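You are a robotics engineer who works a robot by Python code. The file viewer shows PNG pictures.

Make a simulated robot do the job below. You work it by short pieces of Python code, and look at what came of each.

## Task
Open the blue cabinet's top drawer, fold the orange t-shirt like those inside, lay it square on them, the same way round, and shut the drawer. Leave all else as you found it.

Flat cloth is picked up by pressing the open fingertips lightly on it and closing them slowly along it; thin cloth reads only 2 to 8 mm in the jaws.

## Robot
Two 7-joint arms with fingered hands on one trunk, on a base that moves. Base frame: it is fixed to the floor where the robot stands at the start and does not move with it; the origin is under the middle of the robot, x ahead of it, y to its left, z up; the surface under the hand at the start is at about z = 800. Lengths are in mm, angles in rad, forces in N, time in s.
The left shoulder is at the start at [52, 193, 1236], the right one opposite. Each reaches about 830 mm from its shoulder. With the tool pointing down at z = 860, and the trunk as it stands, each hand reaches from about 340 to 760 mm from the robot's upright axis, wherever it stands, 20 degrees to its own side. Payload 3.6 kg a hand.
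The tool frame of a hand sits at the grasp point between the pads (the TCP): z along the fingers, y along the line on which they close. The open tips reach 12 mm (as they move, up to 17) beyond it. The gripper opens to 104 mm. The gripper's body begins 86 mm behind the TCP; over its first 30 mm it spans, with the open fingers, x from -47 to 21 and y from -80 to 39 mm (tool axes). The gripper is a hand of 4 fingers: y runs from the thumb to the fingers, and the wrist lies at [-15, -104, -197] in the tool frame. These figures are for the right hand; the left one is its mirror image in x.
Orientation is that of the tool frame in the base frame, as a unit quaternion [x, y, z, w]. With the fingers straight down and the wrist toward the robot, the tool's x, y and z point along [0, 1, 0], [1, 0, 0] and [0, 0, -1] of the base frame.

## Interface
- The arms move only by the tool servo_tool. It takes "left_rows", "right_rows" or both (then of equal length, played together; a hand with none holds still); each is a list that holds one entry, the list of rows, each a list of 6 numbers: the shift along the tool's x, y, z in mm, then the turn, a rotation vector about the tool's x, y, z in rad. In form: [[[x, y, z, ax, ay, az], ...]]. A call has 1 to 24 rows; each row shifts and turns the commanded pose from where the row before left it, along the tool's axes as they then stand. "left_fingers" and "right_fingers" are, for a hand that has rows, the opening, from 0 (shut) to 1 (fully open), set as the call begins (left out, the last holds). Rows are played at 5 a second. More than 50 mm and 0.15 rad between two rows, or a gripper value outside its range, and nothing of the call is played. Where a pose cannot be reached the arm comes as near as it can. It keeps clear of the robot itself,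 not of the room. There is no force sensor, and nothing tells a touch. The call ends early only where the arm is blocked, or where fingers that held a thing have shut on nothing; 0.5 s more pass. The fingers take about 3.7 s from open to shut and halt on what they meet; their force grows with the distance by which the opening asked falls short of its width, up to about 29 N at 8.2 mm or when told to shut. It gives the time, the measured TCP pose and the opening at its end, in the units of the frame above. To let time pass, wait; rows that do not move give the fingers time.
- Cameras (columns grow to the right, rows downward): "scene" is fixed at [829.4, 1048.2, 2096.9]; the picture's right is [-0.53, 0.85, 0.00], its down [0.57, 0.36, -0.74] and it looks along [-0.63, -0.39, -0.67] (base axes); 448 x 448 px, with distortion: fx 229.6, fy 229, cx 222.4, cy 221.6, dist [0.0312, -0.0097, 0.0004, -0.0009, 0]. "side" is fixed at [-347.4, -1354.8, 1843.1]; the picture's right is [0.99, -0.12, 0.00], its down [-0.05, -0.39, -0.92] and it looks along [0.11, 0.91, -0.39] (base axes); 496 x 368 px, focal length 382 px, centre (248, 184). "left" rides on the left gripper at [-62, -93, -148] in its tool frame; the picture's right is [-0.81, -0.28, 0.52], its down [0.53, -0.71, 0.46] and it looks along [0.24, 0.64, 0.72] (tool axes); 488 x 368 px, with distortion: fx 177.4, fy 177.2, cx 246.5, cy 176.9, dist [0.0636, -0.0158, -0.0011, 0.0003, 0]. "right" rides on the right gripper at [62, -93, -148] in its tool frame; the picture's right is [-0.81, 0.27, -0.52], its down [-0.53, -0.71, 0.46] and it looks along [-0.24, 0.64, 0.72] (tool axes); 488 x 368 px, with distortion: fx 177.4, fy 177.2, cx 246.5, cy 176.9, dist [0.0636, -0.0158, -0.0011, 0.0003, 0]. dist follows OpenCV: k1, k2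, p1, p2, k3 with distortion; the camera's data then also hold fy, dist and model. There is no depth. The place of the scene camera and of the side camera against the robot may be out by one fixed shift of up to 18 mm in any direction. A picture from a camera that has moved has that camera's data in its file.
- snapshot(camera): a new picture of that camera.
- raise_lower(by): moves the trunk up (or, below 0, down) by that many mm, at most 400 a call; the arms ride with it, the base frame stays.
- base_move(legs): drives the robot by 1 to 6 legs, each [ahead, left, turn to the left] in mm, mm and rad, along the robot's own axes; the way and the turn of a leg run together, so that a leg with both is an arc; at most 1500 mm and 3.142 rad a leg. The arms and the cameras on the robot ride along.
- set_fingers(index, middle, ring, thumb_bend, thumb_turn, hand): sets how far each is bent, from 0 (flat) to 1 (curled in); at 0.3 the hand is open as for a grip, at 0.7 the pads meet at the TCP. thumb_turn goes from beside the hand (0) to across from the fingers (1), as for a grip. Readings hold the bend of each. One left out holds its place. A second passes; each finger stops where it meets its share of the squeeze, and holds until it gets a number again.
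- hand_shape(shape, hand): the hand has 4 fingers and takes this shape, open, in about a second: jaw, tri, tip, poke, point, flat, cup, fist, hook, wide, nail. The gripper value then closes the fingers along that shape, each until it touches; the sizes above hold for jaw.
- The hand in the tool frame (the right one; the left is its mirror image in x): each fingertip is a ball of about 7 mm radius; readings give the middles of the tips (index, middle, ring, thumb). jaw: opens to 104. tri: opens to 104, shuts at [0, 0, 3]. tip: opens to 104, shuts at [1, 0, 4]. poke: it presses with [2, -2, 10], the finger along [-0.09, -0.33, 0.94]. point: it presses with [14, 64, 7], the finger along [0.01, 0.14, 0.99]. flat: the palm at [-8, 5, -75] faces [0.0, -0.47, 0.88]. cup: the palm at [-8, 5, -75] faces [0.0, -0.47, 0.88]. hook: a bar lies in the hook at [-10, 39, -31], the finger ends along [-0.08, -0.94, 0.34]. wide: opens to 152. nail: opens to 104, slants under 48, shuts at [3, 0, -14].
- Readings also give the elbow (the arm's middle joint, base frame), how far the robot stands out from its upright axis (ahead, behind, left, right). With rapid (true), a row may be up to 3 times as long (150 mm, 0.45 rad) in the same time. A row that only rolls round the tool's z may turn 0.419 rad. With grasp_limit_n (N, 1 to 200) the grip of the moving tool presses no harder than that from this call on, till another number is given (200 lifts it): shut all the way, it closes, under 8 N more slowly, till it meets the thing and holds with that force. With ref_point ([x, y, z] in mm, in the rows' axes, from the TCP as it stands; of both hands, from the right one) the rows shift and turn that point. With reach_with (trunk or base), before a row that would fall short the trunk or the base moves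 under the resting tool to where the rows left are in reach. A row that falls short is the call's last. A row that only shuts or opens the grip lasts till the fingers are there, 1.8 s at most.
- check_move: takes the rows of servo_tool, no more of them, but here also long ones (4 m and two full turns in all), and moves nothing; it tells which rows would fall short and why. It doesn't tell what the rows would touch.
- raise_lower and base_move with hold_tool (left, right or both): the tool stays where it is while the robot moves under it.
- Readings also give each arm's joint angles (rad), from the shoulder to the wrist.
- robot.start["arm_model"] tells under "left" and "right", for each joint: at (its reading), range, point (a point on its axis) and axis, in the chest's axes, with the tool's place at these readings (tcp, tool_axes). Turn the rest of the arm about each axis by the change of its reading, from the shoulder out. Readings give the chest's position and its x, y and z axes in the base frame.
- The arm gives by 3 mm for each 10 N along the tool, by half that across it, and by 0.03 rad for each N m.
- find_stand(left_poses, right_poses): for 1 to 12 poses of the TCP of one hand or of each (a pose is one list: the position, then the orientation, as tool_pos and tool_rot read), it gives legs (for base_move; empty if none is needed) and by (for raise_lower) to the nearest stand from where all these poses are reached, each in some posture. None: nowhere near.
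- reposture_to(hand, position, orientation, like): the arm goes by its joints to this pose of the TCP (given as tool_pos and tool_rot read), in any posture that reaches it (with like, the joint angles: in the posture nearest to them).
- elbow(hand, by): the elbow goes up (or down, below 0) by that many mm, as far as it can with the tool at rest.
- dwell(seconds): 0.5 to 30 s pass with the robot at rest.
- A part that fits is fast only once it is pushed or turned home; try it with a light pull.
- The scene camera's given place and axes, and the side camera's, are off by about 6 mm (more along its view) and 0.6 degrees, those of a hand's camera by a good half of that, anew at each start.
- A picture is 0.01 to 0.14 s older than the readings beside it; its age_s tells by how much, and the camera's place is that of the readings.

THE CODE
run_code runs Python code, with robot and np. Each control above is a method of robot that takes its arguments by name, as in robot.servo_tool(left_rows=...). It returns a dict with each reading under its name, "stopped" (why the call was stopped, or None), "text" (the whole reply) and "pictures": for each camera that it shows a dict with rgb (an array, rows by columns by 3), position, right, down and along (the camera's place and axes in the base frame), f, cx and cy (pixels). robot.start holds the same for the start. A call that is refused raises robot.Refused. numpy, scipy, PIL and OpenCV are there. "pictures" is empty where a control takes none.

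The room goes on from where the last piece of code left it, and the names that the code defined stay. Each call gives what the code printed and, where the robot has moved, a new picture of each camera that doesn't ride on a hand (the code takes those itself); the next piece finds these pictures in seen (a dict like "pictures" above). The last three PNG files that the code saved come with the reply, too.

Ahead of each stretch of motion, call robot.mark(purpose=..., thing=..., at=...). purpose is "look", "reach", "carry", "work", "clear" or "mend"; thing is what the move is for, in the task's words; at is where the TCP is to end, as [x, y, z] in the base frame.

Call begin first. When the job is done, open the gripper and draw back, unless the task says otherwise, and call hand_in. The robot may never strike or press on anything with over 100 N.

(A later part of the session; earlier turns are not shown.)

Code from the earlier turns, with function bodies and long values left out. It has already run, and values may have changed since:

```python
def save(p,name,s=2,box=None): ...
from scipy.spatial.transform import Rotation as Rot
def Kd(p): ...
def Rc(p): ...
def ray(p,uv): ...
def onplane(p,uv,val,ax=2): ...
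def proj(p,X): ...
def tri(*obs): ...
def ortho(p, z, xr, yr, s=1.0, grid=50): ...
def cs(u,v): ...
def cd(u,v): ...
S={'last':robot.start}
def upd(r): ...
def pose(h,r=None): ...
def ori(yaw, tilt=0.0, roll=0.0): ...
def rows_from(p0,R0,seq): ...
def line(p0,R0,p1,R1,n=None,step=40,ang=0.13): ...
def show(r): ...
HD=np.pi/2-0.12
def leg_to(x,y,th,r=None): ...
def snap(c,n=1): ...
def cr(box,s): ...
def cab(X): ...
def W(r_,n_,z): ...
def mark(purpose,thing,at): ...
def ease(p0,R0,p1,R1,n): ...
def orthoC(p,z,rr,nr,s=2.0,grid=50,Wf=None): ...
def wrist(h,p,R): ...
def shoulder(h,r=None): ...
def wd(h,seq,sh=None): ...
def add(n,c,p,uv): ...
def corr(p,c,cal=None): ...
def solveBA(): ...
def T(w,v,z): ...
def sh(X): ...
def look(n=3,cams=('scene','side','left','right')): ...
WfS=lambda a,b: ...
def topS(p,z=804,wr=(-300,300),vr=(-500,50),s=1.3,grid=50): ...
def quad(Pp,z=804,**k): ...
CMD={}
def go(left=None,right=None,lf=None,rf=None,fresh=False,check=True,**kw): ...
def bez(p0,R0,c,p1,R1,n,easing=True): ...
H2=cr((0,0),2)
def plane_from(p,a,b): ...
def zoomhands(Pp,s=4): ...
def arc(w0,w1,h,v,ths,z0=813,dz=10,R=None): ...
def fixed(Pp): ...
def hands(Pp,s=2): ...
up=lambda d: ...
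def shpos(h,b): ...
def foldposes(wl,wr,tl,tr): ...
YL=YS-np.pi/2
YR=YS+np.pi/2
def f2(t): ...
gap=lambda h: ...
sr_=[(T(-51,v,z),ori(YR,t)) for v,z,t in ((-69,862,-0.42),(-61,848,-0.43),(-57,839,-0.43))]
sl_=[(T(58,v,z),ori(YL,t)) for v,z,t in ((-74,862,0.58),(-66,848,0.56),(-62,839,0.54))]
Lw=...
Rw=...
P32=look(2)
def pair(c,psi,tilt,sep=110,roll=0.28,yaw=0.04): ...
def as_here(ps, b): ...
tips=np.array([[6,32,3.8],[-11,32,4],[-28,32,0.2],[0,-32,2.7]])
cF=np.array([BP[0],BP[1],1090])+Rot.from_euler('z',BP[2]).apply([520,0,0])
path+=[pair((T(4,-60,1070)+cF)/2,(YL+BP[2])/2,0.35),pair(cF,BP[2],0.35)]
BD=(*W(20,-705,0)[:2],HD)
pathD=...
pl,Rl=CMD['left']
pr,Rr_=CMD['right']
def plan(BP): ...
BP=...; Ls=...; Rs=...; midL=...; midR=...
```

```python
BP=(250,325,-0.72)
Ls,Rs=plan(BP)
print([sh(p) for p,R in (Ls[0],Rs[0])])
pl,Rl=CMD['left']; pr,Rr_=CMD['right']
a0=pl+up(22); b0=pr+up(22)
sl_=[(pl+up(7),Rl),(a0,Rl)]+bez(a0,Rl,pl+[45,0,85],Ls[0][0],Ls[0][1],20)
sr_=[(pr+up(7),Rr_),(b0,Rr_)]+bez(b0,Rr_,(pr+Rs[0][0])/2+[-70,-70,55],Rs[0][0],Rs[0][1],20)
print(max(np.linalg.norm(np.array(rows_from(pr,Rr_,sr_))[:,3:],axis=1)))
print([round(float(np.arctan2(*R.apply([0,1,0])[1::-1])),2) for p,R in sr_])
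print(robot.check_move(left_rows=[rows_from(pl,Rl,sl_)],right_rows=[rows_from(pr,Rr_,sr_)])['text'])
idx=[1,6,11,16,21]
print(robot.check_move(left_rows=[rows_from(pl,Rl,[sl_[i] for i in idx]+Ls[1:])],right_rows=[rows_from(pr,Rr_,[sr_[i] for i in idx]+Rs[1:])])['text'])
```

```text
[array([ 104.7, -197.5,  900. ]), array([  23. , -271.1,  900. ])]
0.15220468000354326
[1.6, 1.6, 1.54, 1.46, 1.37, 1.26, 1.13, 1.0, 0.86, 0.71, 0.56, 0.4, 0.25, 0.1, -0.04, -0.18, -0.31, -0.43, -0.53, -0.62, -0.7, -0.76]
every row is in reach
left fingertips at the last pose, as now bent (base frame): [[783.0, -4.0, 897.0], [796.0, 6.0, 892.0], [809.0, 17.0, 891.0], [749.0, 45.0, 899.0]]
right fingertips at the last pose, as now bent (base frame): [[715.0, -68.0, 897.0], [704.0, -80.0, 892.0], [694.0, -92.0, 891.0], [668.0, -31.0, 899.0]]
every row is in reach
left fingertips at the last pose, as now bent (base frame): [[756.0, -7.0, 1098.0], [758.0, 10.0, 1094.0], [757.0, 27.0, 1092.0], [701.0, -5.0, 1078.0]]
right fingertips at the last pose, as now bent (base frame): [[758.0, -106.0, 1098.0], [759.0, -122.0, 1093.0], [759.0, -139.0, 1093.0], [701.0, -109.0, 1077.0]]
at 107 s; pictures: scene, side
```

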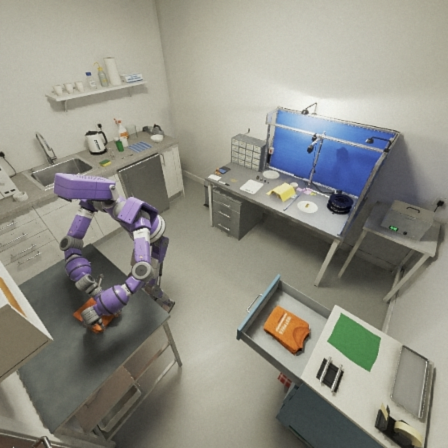

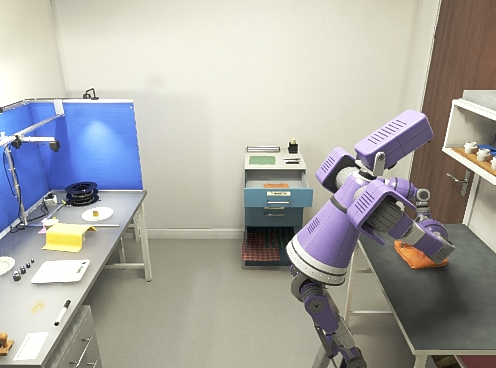

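```python
def cloud(h,p,R):
    q=[]
    for x in (-47,-12,21):
        for y,z in ((45,5),(55,-40),(39,-86),(39,-116),(0,-140),(-40,-160),(-60,-100)): q.append((x,y,z))
    q+=[(0,-40,5),(0,-55,-45),(10,-80,-90),(62,-93,-148),(76,-93,-148),(70,-110,-165),(30,-104,-197),(-60,-104,-197),(-15,-60,-197)]
    q=np.array(q,float)
    if h=='left': q[:,0]*=-1
    return p+R.apply(q)
def hgap(a,b): 
    A_,B_=cloud('left',*a),cloud('right',*b); return int(np.linalg.norm(A_[:,None]-B_[None],axis=2).min())
sl_=[(pl+up(7),Rl),(a0,Rl)]+bez(a0,Rl,pl+[45,0,85],Ls[0][0],Ls[0][1],22)
sr_=[(pr+up(7),Rr_),(b0,Rr_)]+bez(b0,Rr_,(pr+Rs[0][0])/2+[-70,-70,55],Rs[0][0],Rs[0][1],22)
g=[hgap(a,b) for a,b in zip(sl_,sr_)]; print(g)
if min(g)>30:
    mark('reach',"folded t-shirt's folded edge",T(4,-205,817))
    r=go(sl_,sr_,0.48,0.48)
    P33=look(2)
    r=upd(robot.base_move(legs=[leg_to(*BP)])); show(r); CMD.clear()
    print(sh(r['left_tool_pos']),sh(r['right_tool_pos']))
    P34=look(3); hands(P34); fixed(P34); save(quad(P34,812,wr=(-200,200),vr=(-300,100),s=1.8),'o.png',1)
```

```text
[41, 41, 48, 51, 54, 58, 57, 58, 63, 74, 87, 101, 106, 104, 101, 98, 94, 90, 85, 80, 75, 70, 65, 55]
left at [ 104.4 -197.6  899.7] err [-0.3 -0.2 -0.3] rot err [ 0.001 -0.002 -0.   ] w 49.0 [[-5.4, 32.5, 4.4], [11.2, 32.4, 3.3], [28.5, 32.8, 0.2], [0.2, -32.2, 2.8]]
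right at [  23.9 -271.   900.6] err [0.9 0.1 0.6] rot err [ 0.003 -0.004  0.001] w 48.8 [[6.0, 31.8, 4.7], [-10.6, 32.0, 4.6], [-26.8, 33.0, 0.1], [-0.5, -33.0, 2.7]]
t 112.3 stopped None
t 116.2 stopped None
left [723.7, 23.1, 900.3] [0.99, -0.001, -0.138, -0.023] w 49.0 elbow [693.0, 388.0, 1117.0] q [1.463, 0.572, -1.211, 1.239, 1.607, -1.014, -0.312]
right [614.6, 17.7, 900.6] [0.989, 0.047, 0.14, -0.03] w 48.8 elbow [282.0, 29.1, 973.0] q [0.885, 0.096, -0.871, 1.855, -0.175, -1.89, 1.63]
base [241.8, 323.0, -0.702] chest [268.1, 304.2, 1243.7] [-464.0, 72.0] out [640.0, 260.0, 410.0, 270.0]
[  59.  -195.7  900.3] [ -50.2 -198.1  900.6]
at 116 s; pictures: scene, side, hands.png, fix.png, o.png
```

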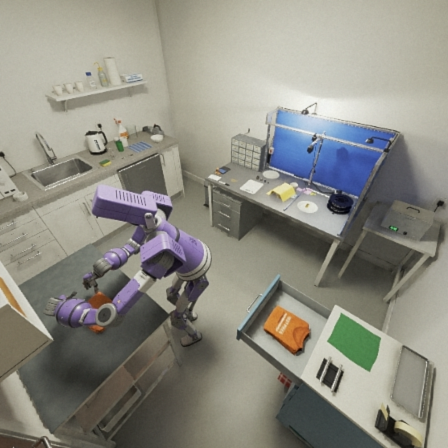

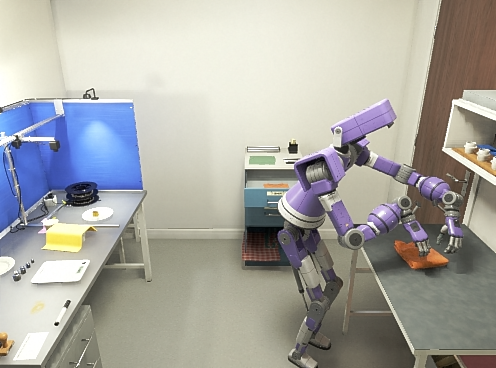

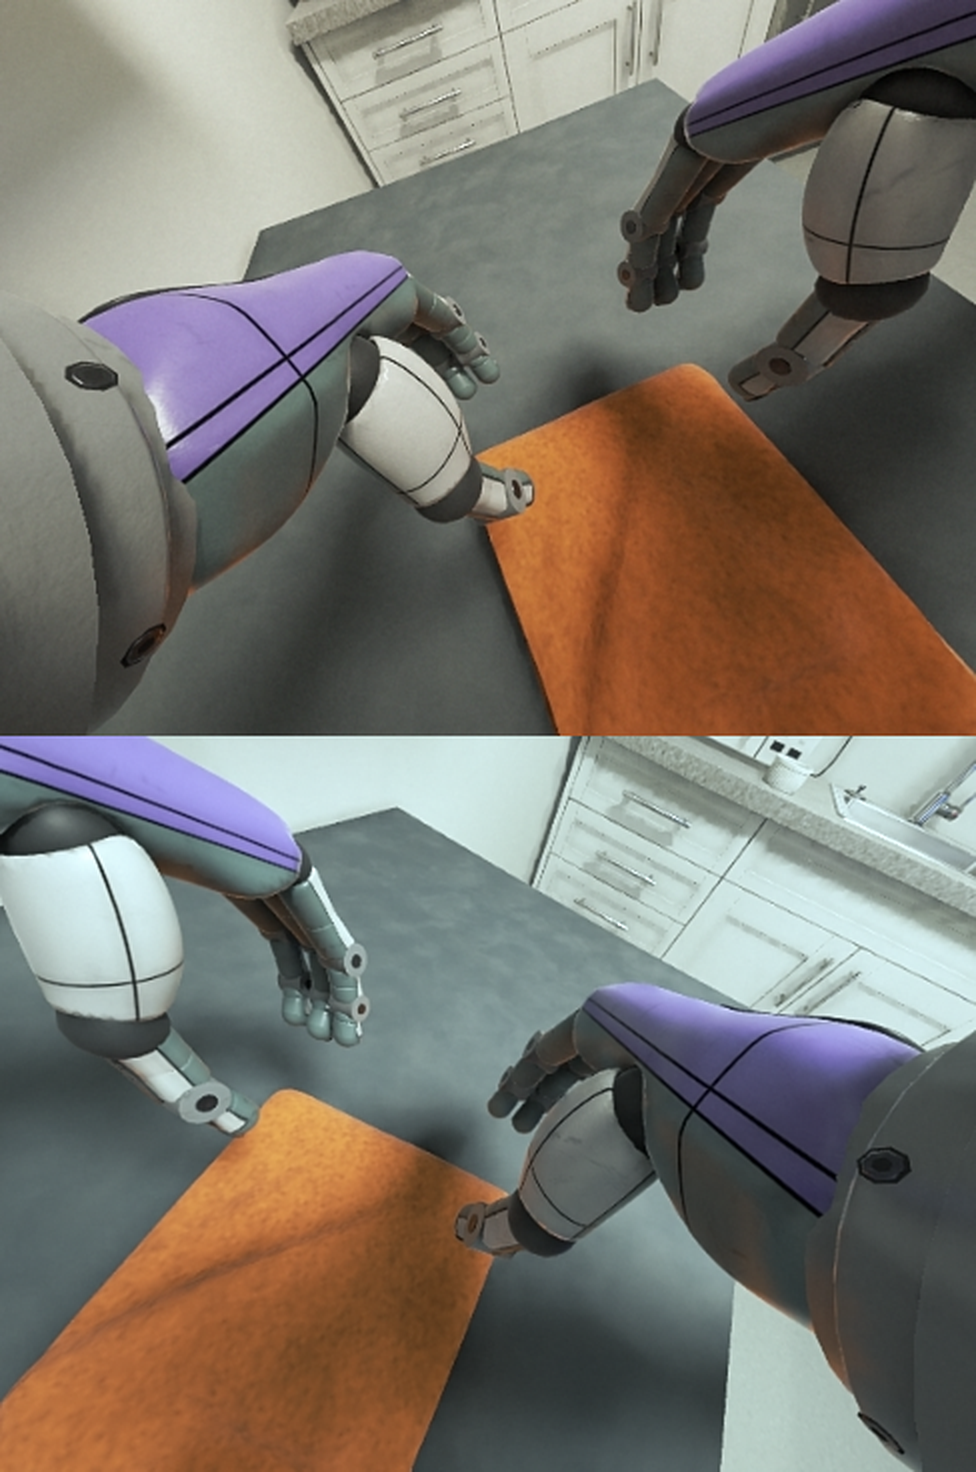

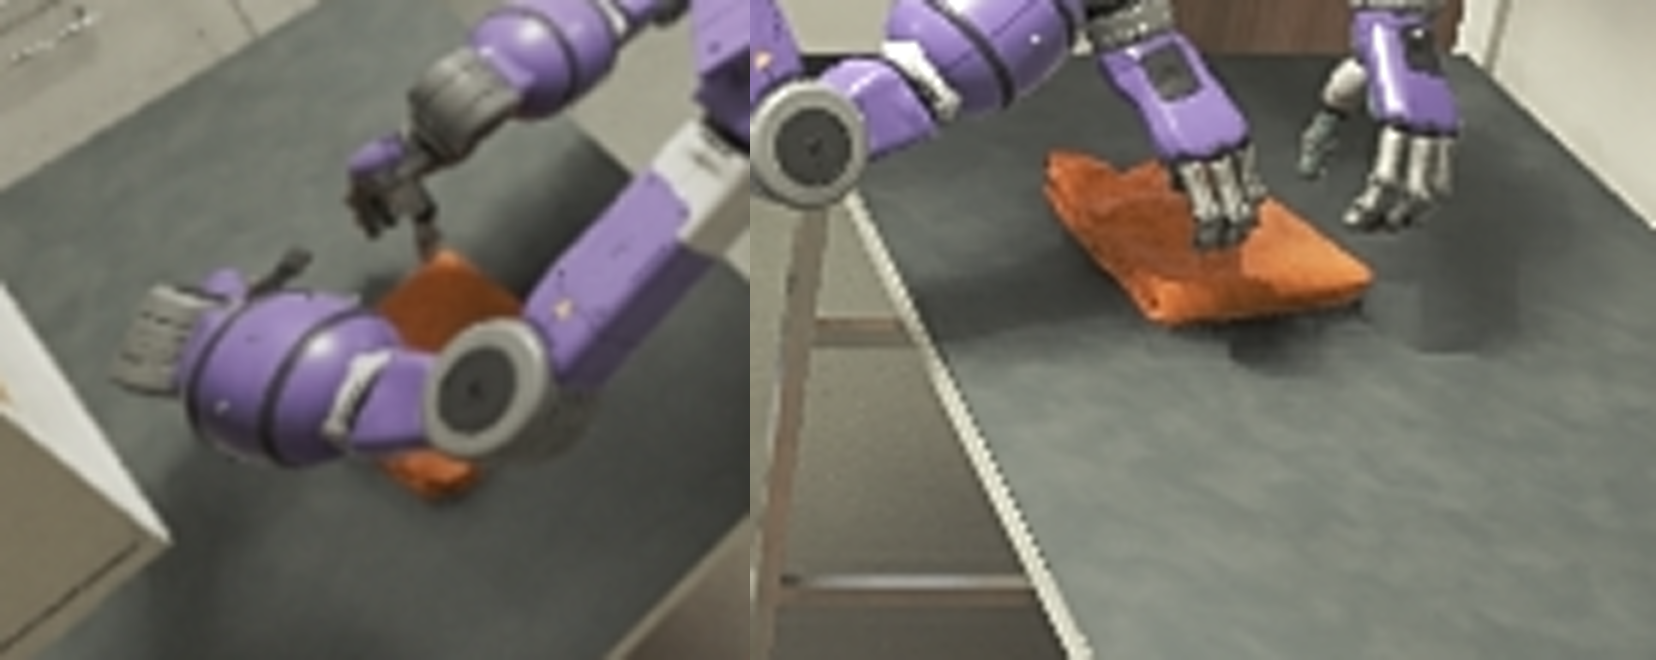

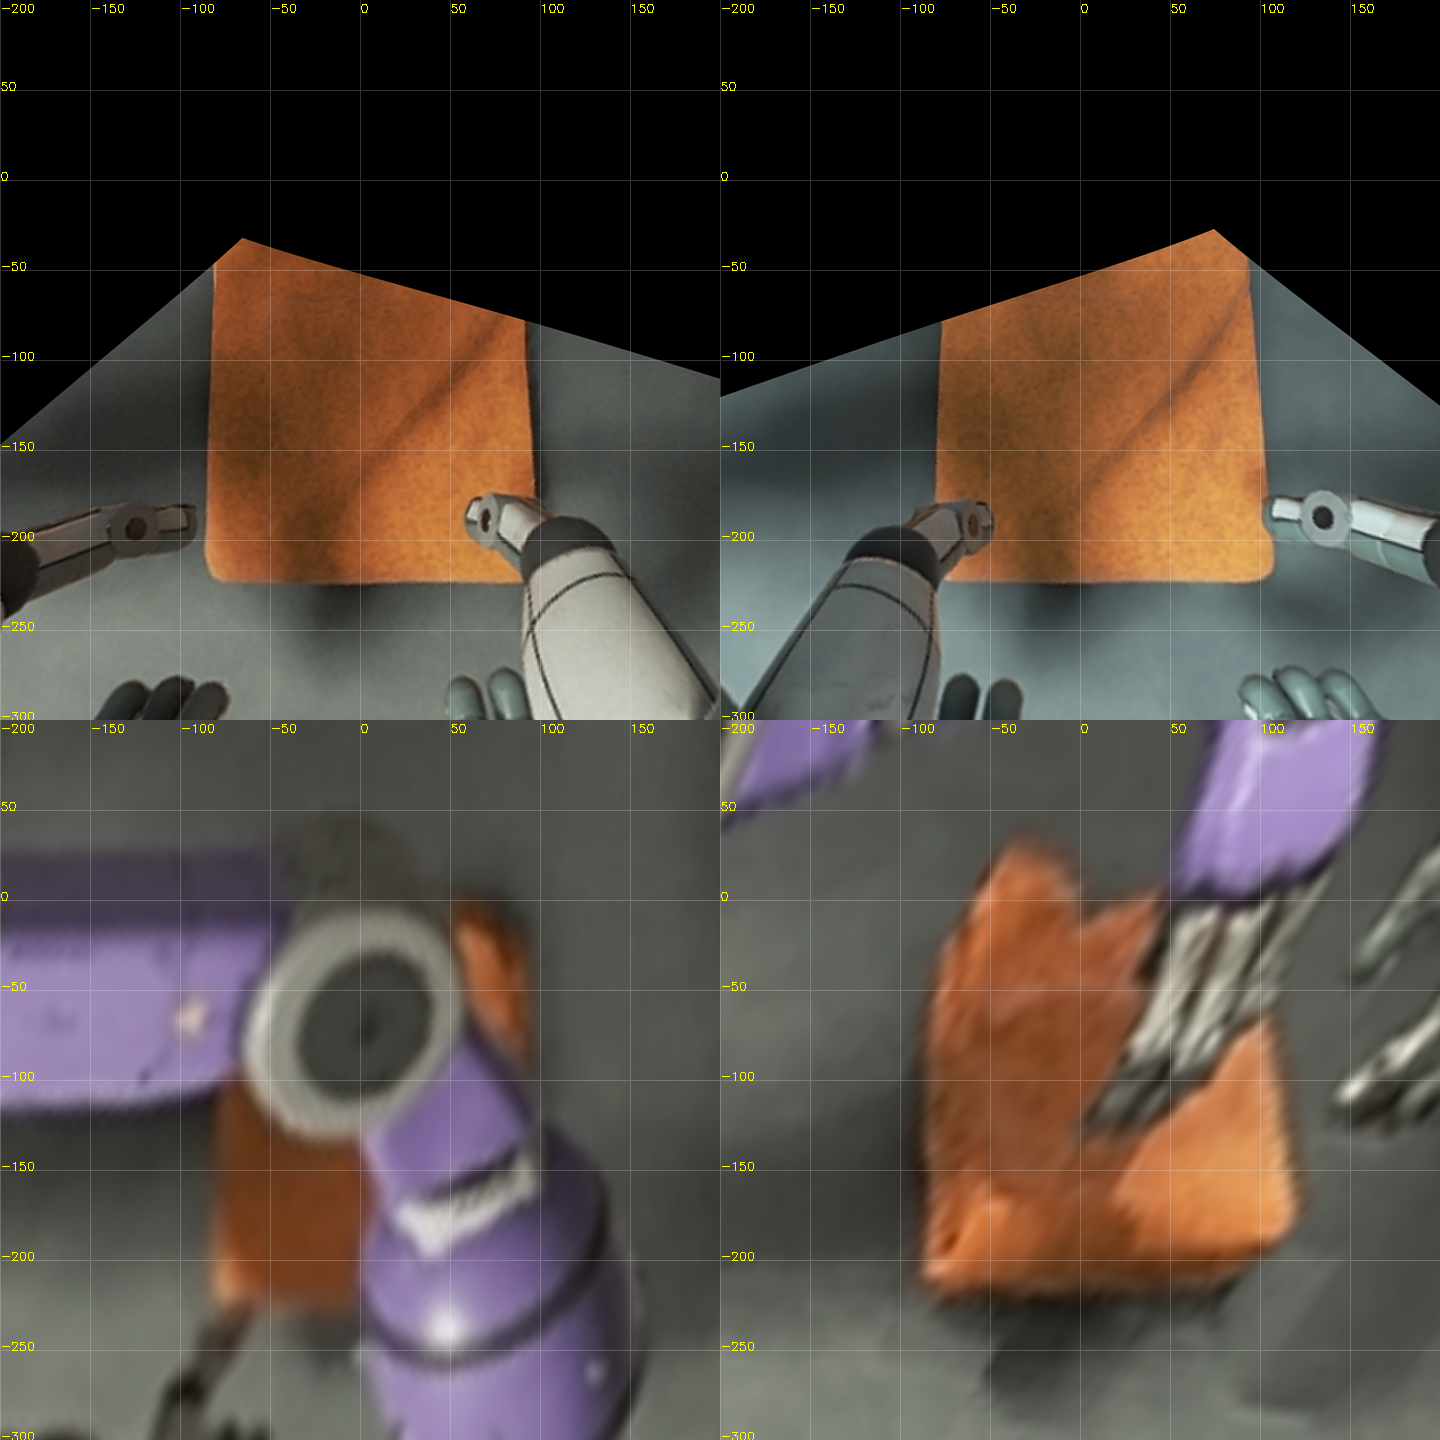

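```python
cg=T(5,-200,816)
(gl,RL),(gr,RR)=pair(cg,YL,-0.045)
pl,Rl=pose('left'); pr,Rr_=pose('right')
sl_=line(pl,Rl,gl+up(28),RL,3)+[(gl+up(d),RL) for d in (14,5,0)]
sr_=line(pr,Rr_,gr+up(28),RR,3)+[(gr+up(d),RR) for d in (14,5,0)]
r=go(sl_,sr_,fresh=True)
def tipsS(h):
    p,R=pose(h); return [sh(p+R.apply(q)-up(7)).tolist() for q in S['last'][h+'_fingertips']]
print(tipsS('left'),tipsS('right'))
P35=look(2); hands(P35); fixed(P35)
```

```text
left at [  60.5 -200.5  817.7] err [ 0.5 -0.5  1.7] rot err [ 0.002 -0.001  0.003] w 49.5 [[-5.4, 32.5, 4.4], [11.2, 32.4, 3.3], [28.6, 31.9, -0.2], [-1.4, -32.8, 2.6]]
right at [ -49.7 -200.4  817.6] err [ 0.3 -0.4  1.6] rot err [ 0.004 -0.003 -0.   ] w 49.0 [[6.0, 31.8, 4.7], [-10.6, 32.0, 4.6], [-26.8, 33.0, 0.1], [-0.5, -33.0, 2.7]]
t 117.9 stopped None
[[52.5, -232.5, 806.5], [68.7, -233.1, 803.0], [86.4, -233.4, 801.6], [60.1, -167.6, 810.1]] [[-41.0, -231.6, 806.3], [-57.0, -232.4, 801.7], [-73.7, -234.3, 801.5], [-51.2, -167.3, 809.4]]
at 118 s; pictures: scene, side, hands.png, fix.png
```

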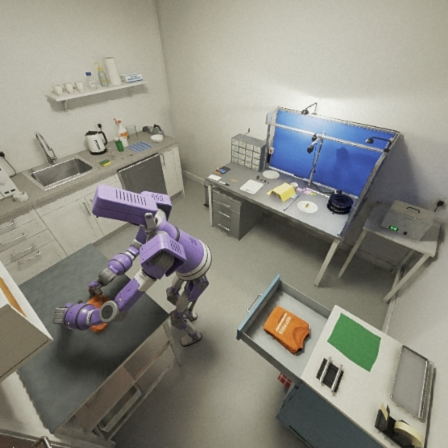

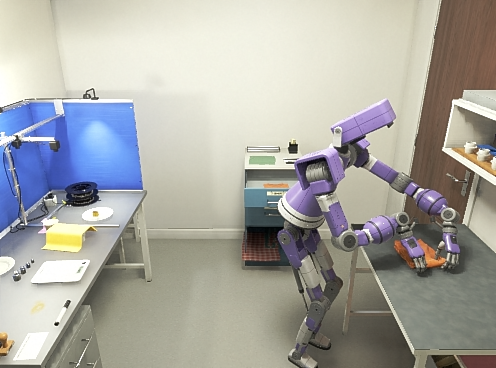

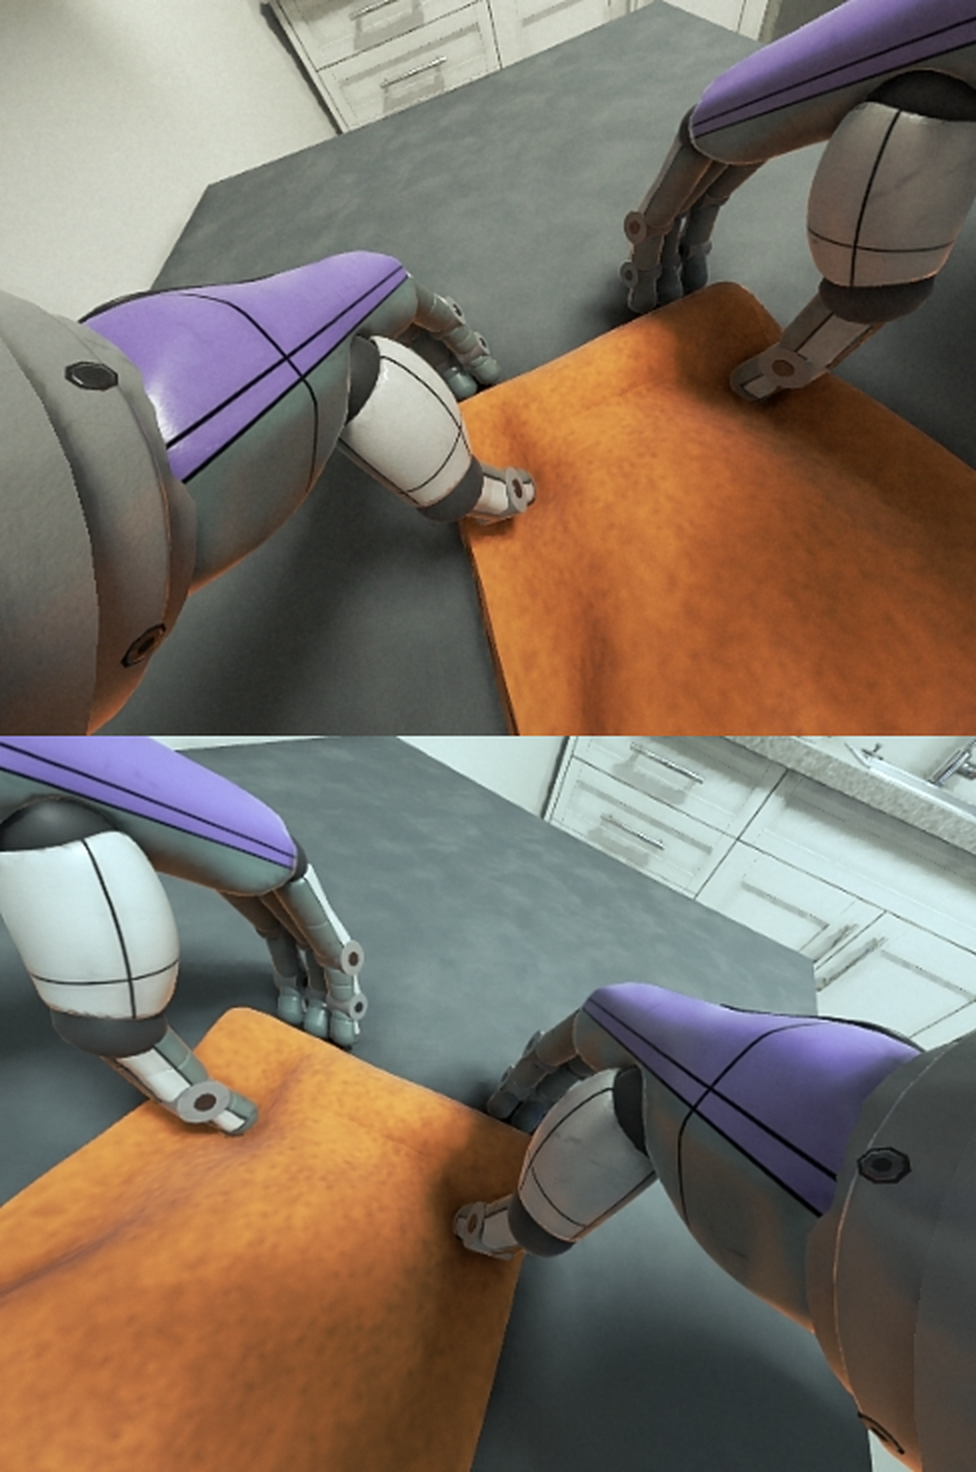

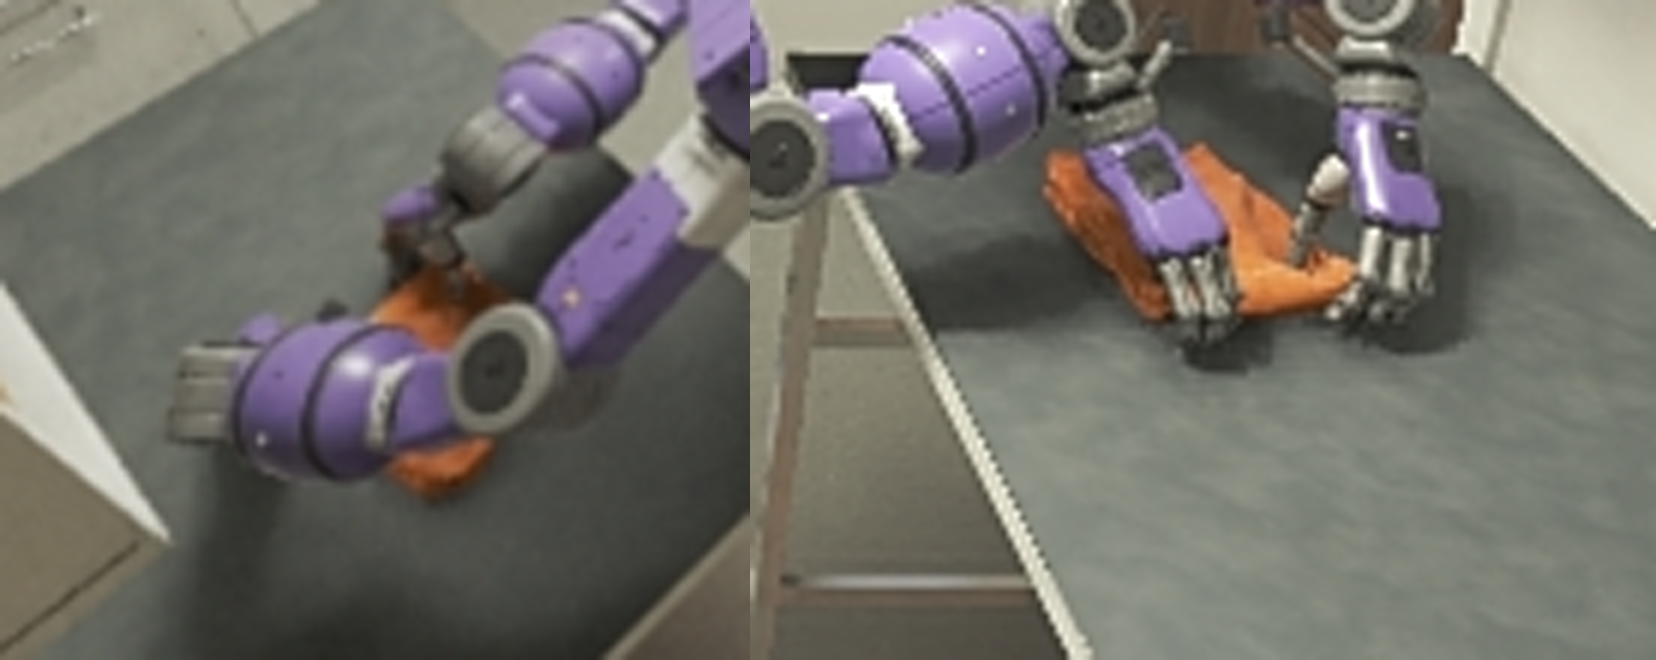

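```python
mark('work',"pinch the folded t-shirt's edge",T(5,-182,817))
sl_=[];sr_=[]
for i in range(1,13):
    d=min(18,2.8*i-2); t=-0.015-0.10*min(1,i/10)**2; yt=32.7-d
    z=806.8+9.6+yt*t*0.96
    a,b=pair(T(5,-200+d,z),YL,t); sl_.append(a); sr_.append(b)
print([round(float(p[2]),1) for p,R in sl_])
r=go(sl_,sr_,0.0,0.0)
print(tipsS('left'),tipsS('right'))
P36=look(2); hands(P36); fixed(P36)
```

```text
[815.9, 815.9, 815.8, 815.7, 815.6, 815.5, 815.5, 815.3, 815.0, 814.8, 814.8, 814.8]
left at [  60.  -183.1  817.7] err [ 0.  -1.1  2.9] rot err [-0.002 -0.     0.001] w 0.5 [[-5.6, 6.0, 5.1], [11.3, 6.2, 3.0], [28.2, 1.6, -0.2], [-0.2, -13.0, 3.2]]
right at [ -49.8 -183.3  817.4] err [ 0.3 -1.3  2.6] rot err [-0.001 -0.004  0.003] w 0.0 [[6.2, 5.9, 5.3], [-9.3, 6.1, 5.0], [-28.1, 1.2, 1.5], [0.3, -13.9, 3.0]]
t 120.8 stopped None
[[52.8, -188.2, 806.7], [69.6, -189.3, 804.0], [87.0, -185.8, 802.9], [59.8, -169.8, 809.1]] [[-41.9, -188.2, 806.4], [-56.9, -189.1, 802.4], [-76.2, -185.5, 801.0], [-49.7, -169.1, 809.1]]
at 121 s; pictures: scene, side, hands.png, fix.png
```

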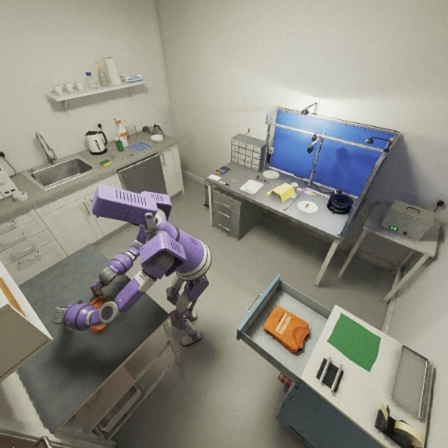

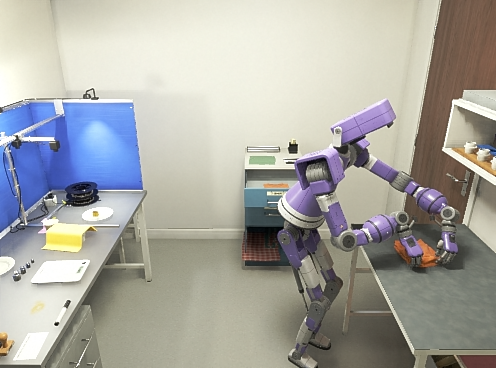

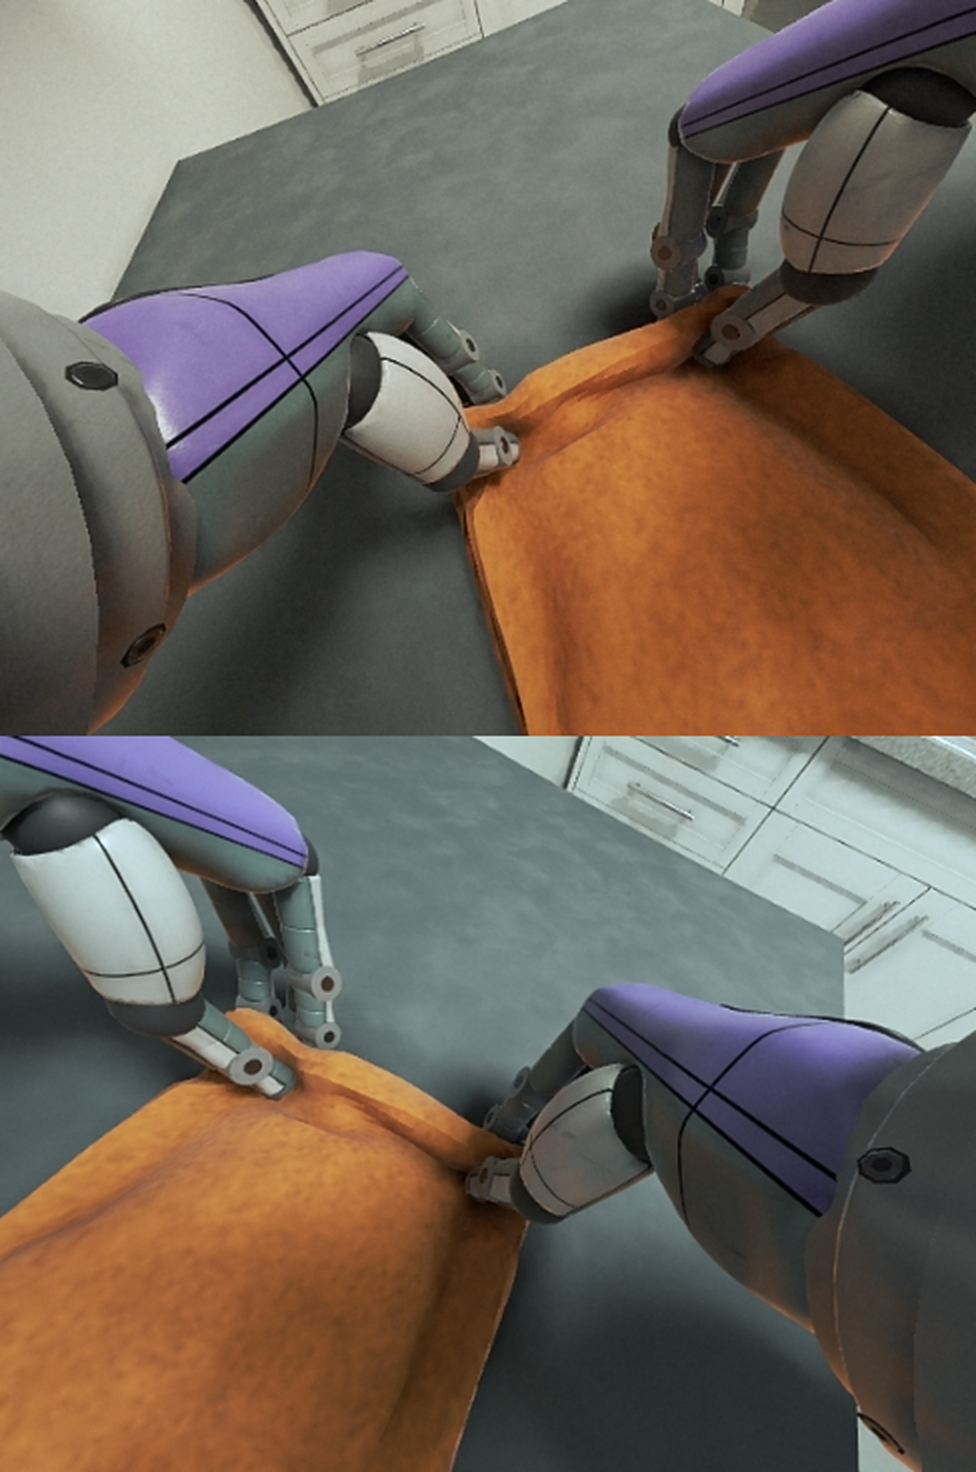

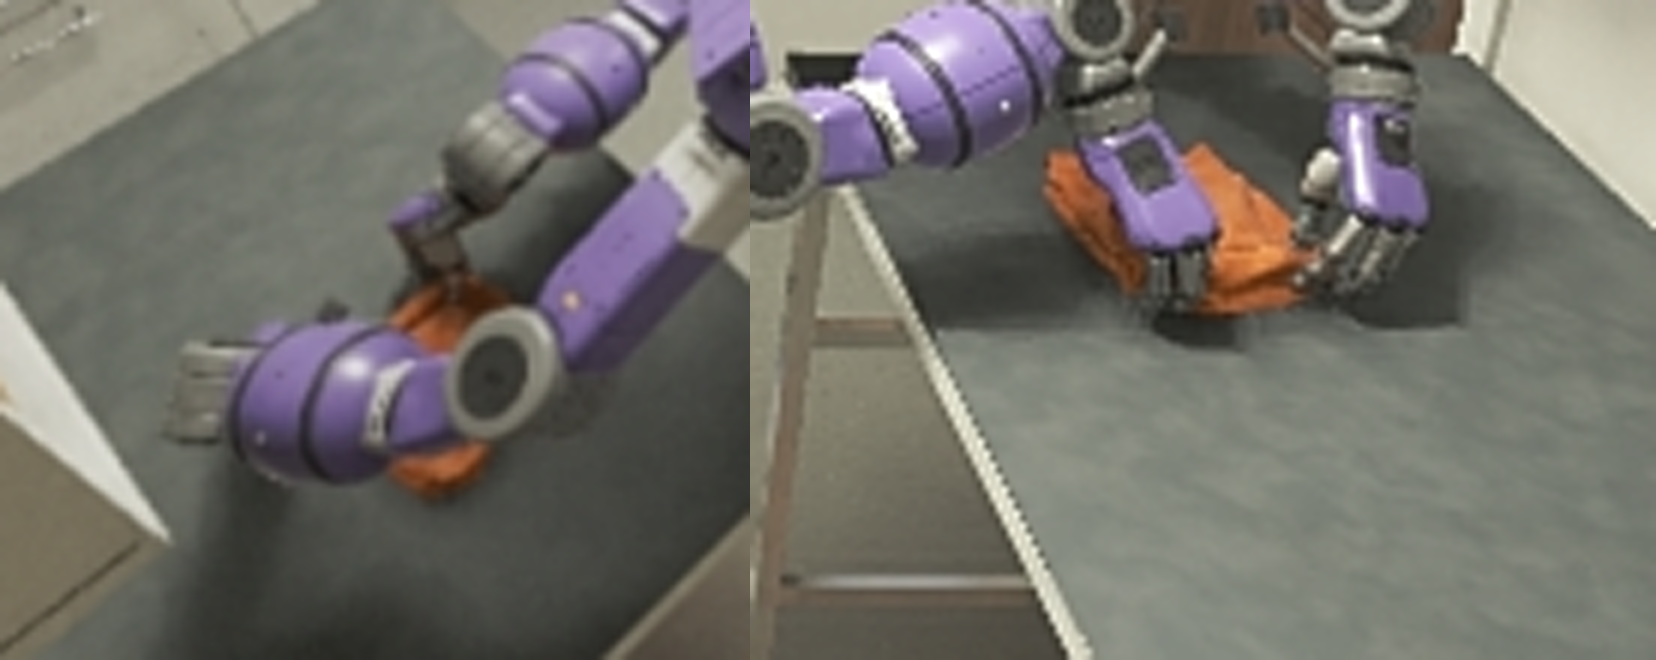

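```python
mark('carry',"folded t-shirt to the drawer",W(20,-245,805))
pp=[(-182,821,-0.1),(-178,838,-0.06),(-168,865,-0.01),(-153,898,0.05),(-135,933,0.11),(-117,968,0.16),(-102,1000,0.21),(-93,1028,0.24),(-90,1048,0.25)]
prs=[pair(T(5,v,z),YL,t) for v,z,t in pp]
r=go([a for a,b in prs],[b for a,b in prs]); show(r)
P37=look(3); hands(P37)
save(P37['side'],'a.png',7,(360,165,480,285)); save(P37['scene'],'b.png',7,(30,240,160,350))
```

```text
left at [  60.5  -90.5 1048.4] err [ 0.5 -0.5  0.4] rot err [0.003 0.002 0.001] w 0.0 [[-7.6, 3.8, 5.1], [6.1, 3.9, 4.0], [28.2, 1.6, -0.2], [-0.8, -13.1, 4.1]]
right at [ -50.1  -90.2 1048. ] err [-0.1 -0.2  0. ] rot err [-0.001 -0.001  0.001] w 0.0 [[6.8, 5.9, 5.0], [-11.5, 5.9, 6.0], [-28.1, 1.2, 1.5], [1.1, -13.2, 3.9]]
t 124.1 stopped None
t 124.1 stopped None
left [722.3, 128.3, 1048.4] [0.983, 0.012, -0.14, 0.121] w 0.0 elbow [692.0, 549.0, 1167.0] q [1.395, 1.11, -0.977, 1.834, 1.834, -0.904, -0.236]
right [611.7, 125.6, 1048.0] [0.982, 0.016, 0.143, 0.119] w 0.0 elbow [438.0, 19.0, 1299.0] q [2.178, -0.185, -1.836, 1.864, 1.218, -2.007, 2.904]
base [241.8, 323.0, -0.702] chest [268.6, 303.7, 1243.9] [-464.0, 72.0] out [550.0, 260.0, 540.0, 260.0]
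at 126 s; pictures: scene, side, hands.png, a.png, b.png
```

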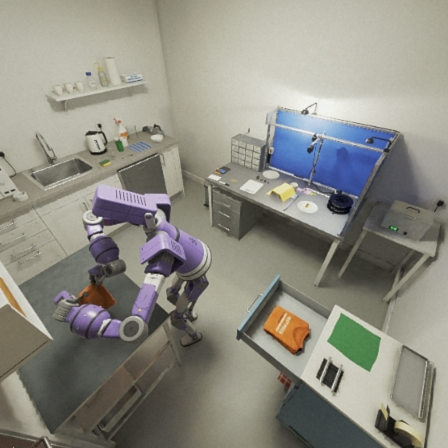

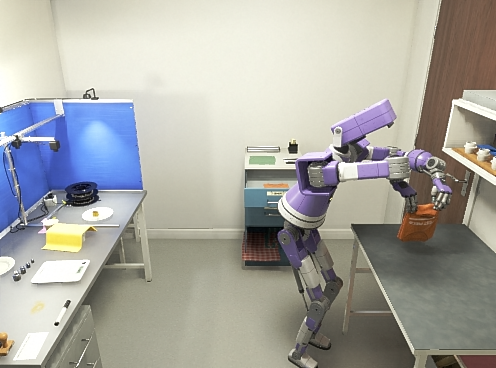

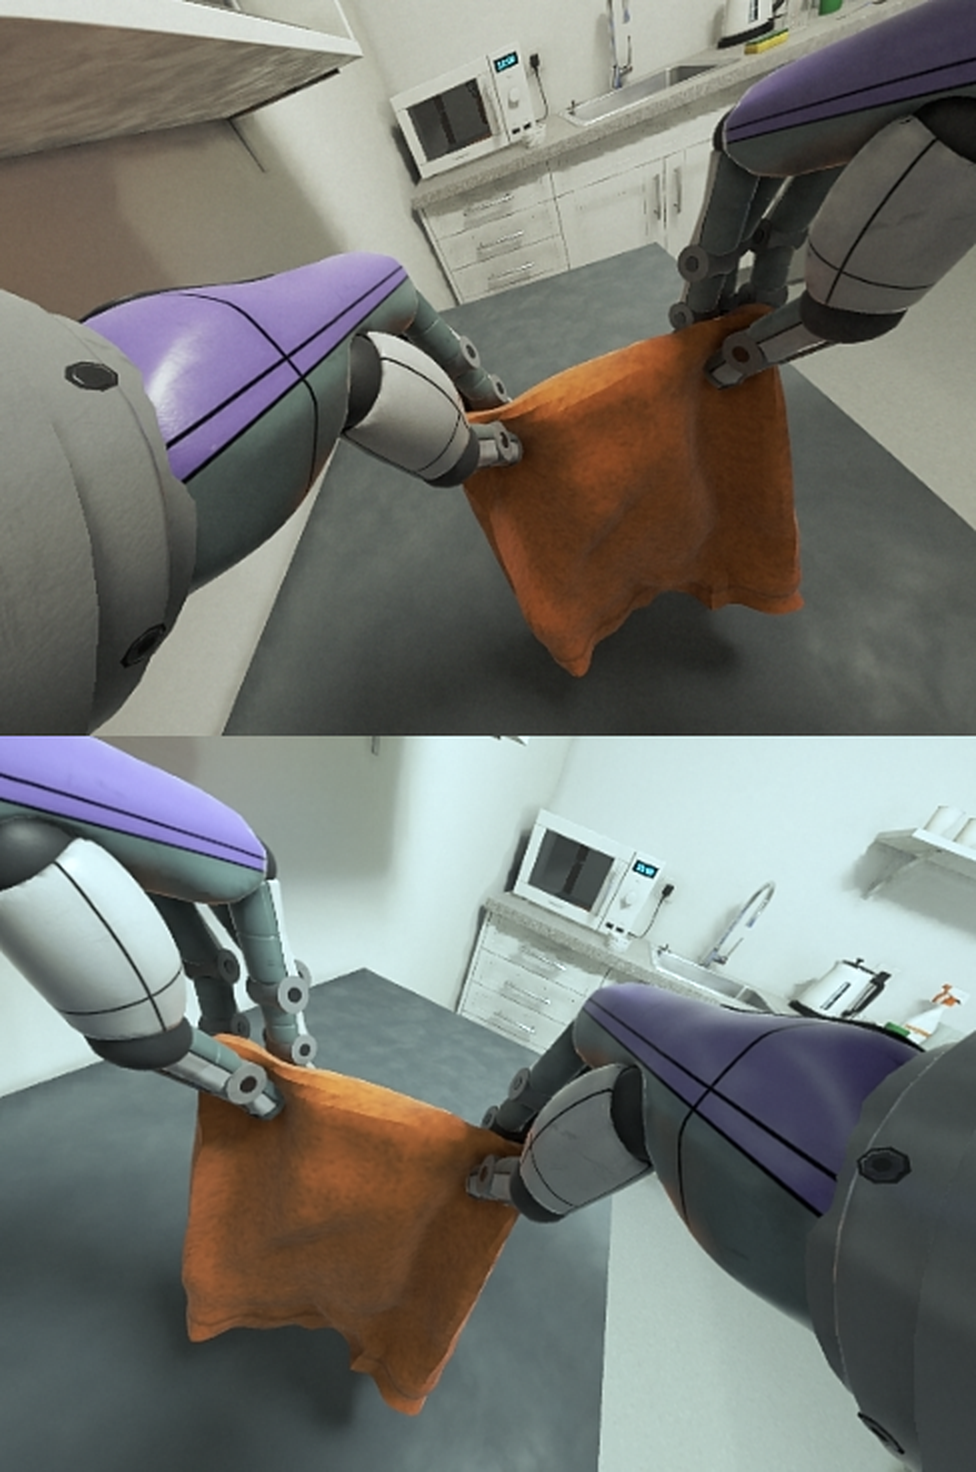

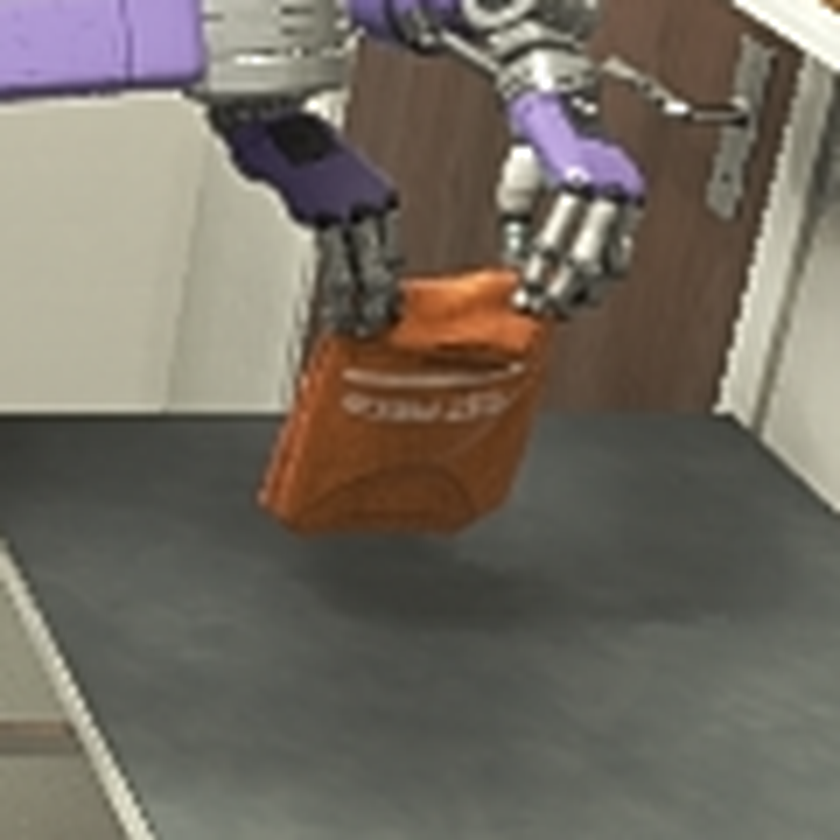

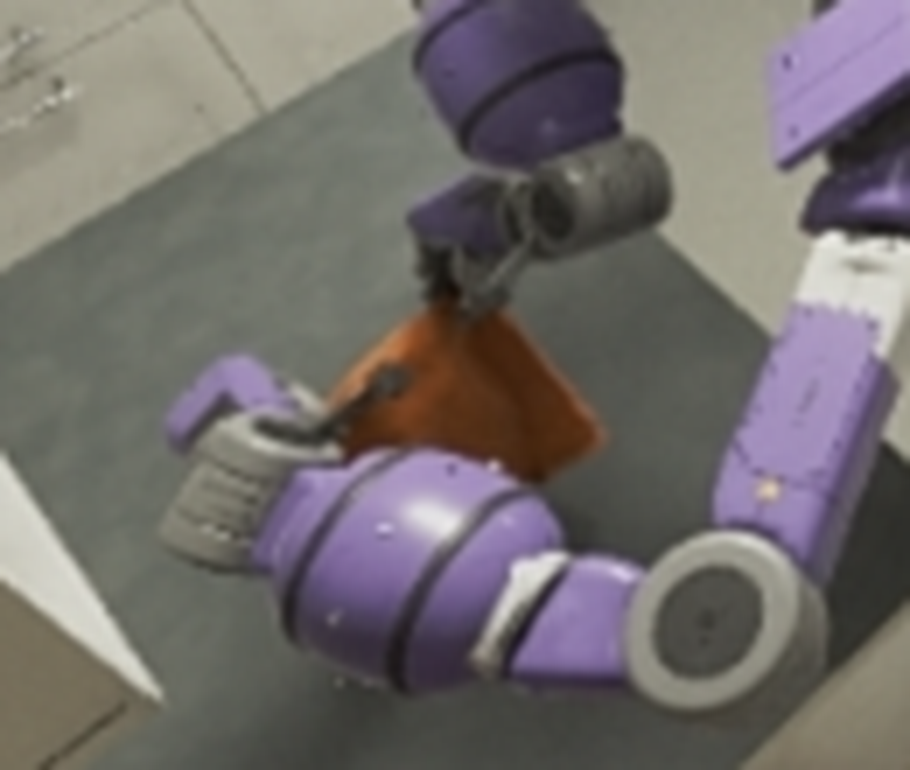

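```python
h2=lambda u,v:H2(u,v-736)
for n,a,b in [('L corner',(580,676),(196,1341)),('R corner',(802,604),(415,1414)),('notch',(716,609),(352,1368))]:
    X,e=tri((P37['left'],H2(*a)),(P37['right'],h2(*b))); print(n,sh(X),e)
sb=cr((360,165),7)
for v in (-60,-40): print([sh(onplane(P37['side'],sb(*u),T(0,v,0)[1],1)) for u in [(300,535),(455,535),(262,500),(505,505)]])
bx,by,bt=S['last']['robot x, y, heading']
c0=T(5,-90,1048)
for fwd,z,tl in ((540,1095,0.4),(560,1090,0.45)):
    cF=np.array([bx,by,z])+Rot.from_euler('z',bt).apply([fwd,0,0])
    n=12; ts=np.arange(1,n+1)/n; ts=0.4*ts+0.6*(3*ts**2-2*ts**3)
    prs=[pair(c0+(cF-c0)*a,YL+(bt-YL)*a,0.25+(tl-0.25)*a) for a in ts]
    print(sh(cF),[wrist('left',*a).round().tolist() for a,b in prs][::3])
    print(robot.check_move(left_rows=[rows_from(*CMD['left'],[a for a,b in prs])],right_rows=[rows_from(*CMD['right'],[b for a,b in prs])])['text'].split('left fingertips')[0])
```

```text
L corner [ 73.4 -28.4 875.1] [0.4, 0.4]
R corner [-65.6 -26.8 881.5] [0.2, 0.2]
notch [-19.4 -35.4 887.5] [0.4, 0.4]
[array([-54.6, -58.5, 860.4]), array([ 62.5, -61.7, 851.1]), array([-87.4, -57.6, 891.1]), array([ 95.9, -62.6, 872.9])]
[array([-41.5, -38.9, 847.3]), array([ 77.1, -42.1, 837.8]), array([-74.8, -38. , 878.4]), array([110.9, -43. , 860. ])]
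[ -11.9 -242.6 1095. ] [[777.0, 276.0, 1204.0], [737.0, 263.0, 1210.0], [677.0, 233.0, 1217.0], [621.0, 192.0, 1224.0]]
every row is in reach

[   3.1 -255.9 1090. ] [[778.0, 276.0, 1203.0], [740.0, 262.0, 1206.0], [683.0, 229.0, 1210.0], [629.0, 184.0, 1212.0]]
every row is in reach
at 126 s; pictures: scene, side
```

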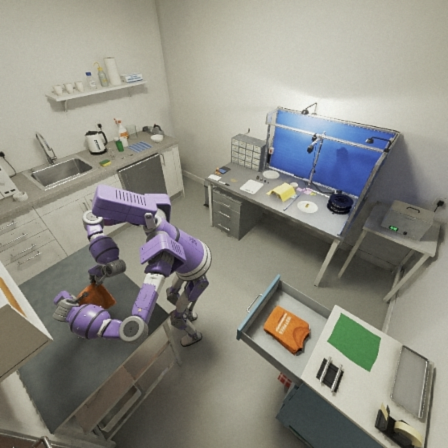

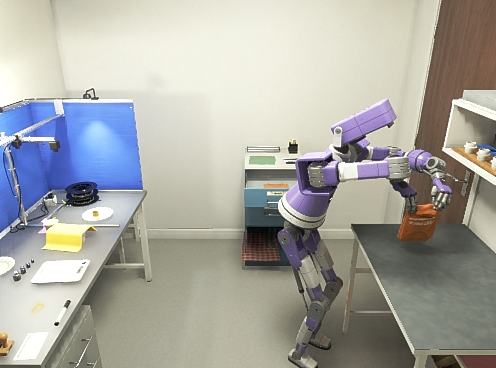

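```python
cF=np.array([bx,by,1105])+Rot.from_euler('z',bt).apply([555,0,0]); tl=0.55
prs=[pair(c0+(cF-c0)*a,YL+(bt-YL)*a,0.25+(tl-0.25)*a) for a in ts]
mark('carry',"folded t-shirt to the drawer",W(20,-235,805))
r=go([a for a,b in prs],[b for a,b in prs]); show(r)
P38=look(2); hands(P38,1.6)
save(P38['side'],'a.png',6,(350,165,480,285))
```

```text
left at [  36.  -212.  1104.9] err [ 0.  -0.4 -0.1] rot err [ 0.001 -0.001 -0.   ] w 0.0 [[-7.6, 3.8, 5.1], [6.5, 4.9, 4.3], [28.2, 1.6, -0.2], [0.9, -13.3, 2.7]]
right at [ -36.7 -294.9 1104.9] err [ 0.6 -1.3 -0.1] rot err [ 0.004  0.    -0.001] w 0.0 [[5.3, 7.0, 6.6], [-11.4, 5.4, 6.3], [-27.4, 0.1, 0.8], [4.8, -11.7, 3.2]]
t 129.0 stopped None
t 129.0 stopped None
left [701.1, 6.2, 1104.9] [0.857, 0.418, -0.014, 0.3] w 0.0 elbow [691.0, 420.0, 1104.0] q [1.363, 0.651, -1.004, 2.197, 0.195, -1.403, 1.358]
right [630.7, -78.7, 1104.9] [0.873, 0.383, 0.239, 0.181] w 0.0 elbow [234.0, -143.0, 1334.0] q [2.393, 0.653, -2.175, 2.196, 0.328, -1.143, 2.229]
base [241.8, 323.0, -0.702] chest [268.9, 303.4, 1242.8] [-464.0, 72.0] out [580.0, 260.0, 440.0, 440.0]
at 130 s; pictures: scene, side, hands.png, a.png
```

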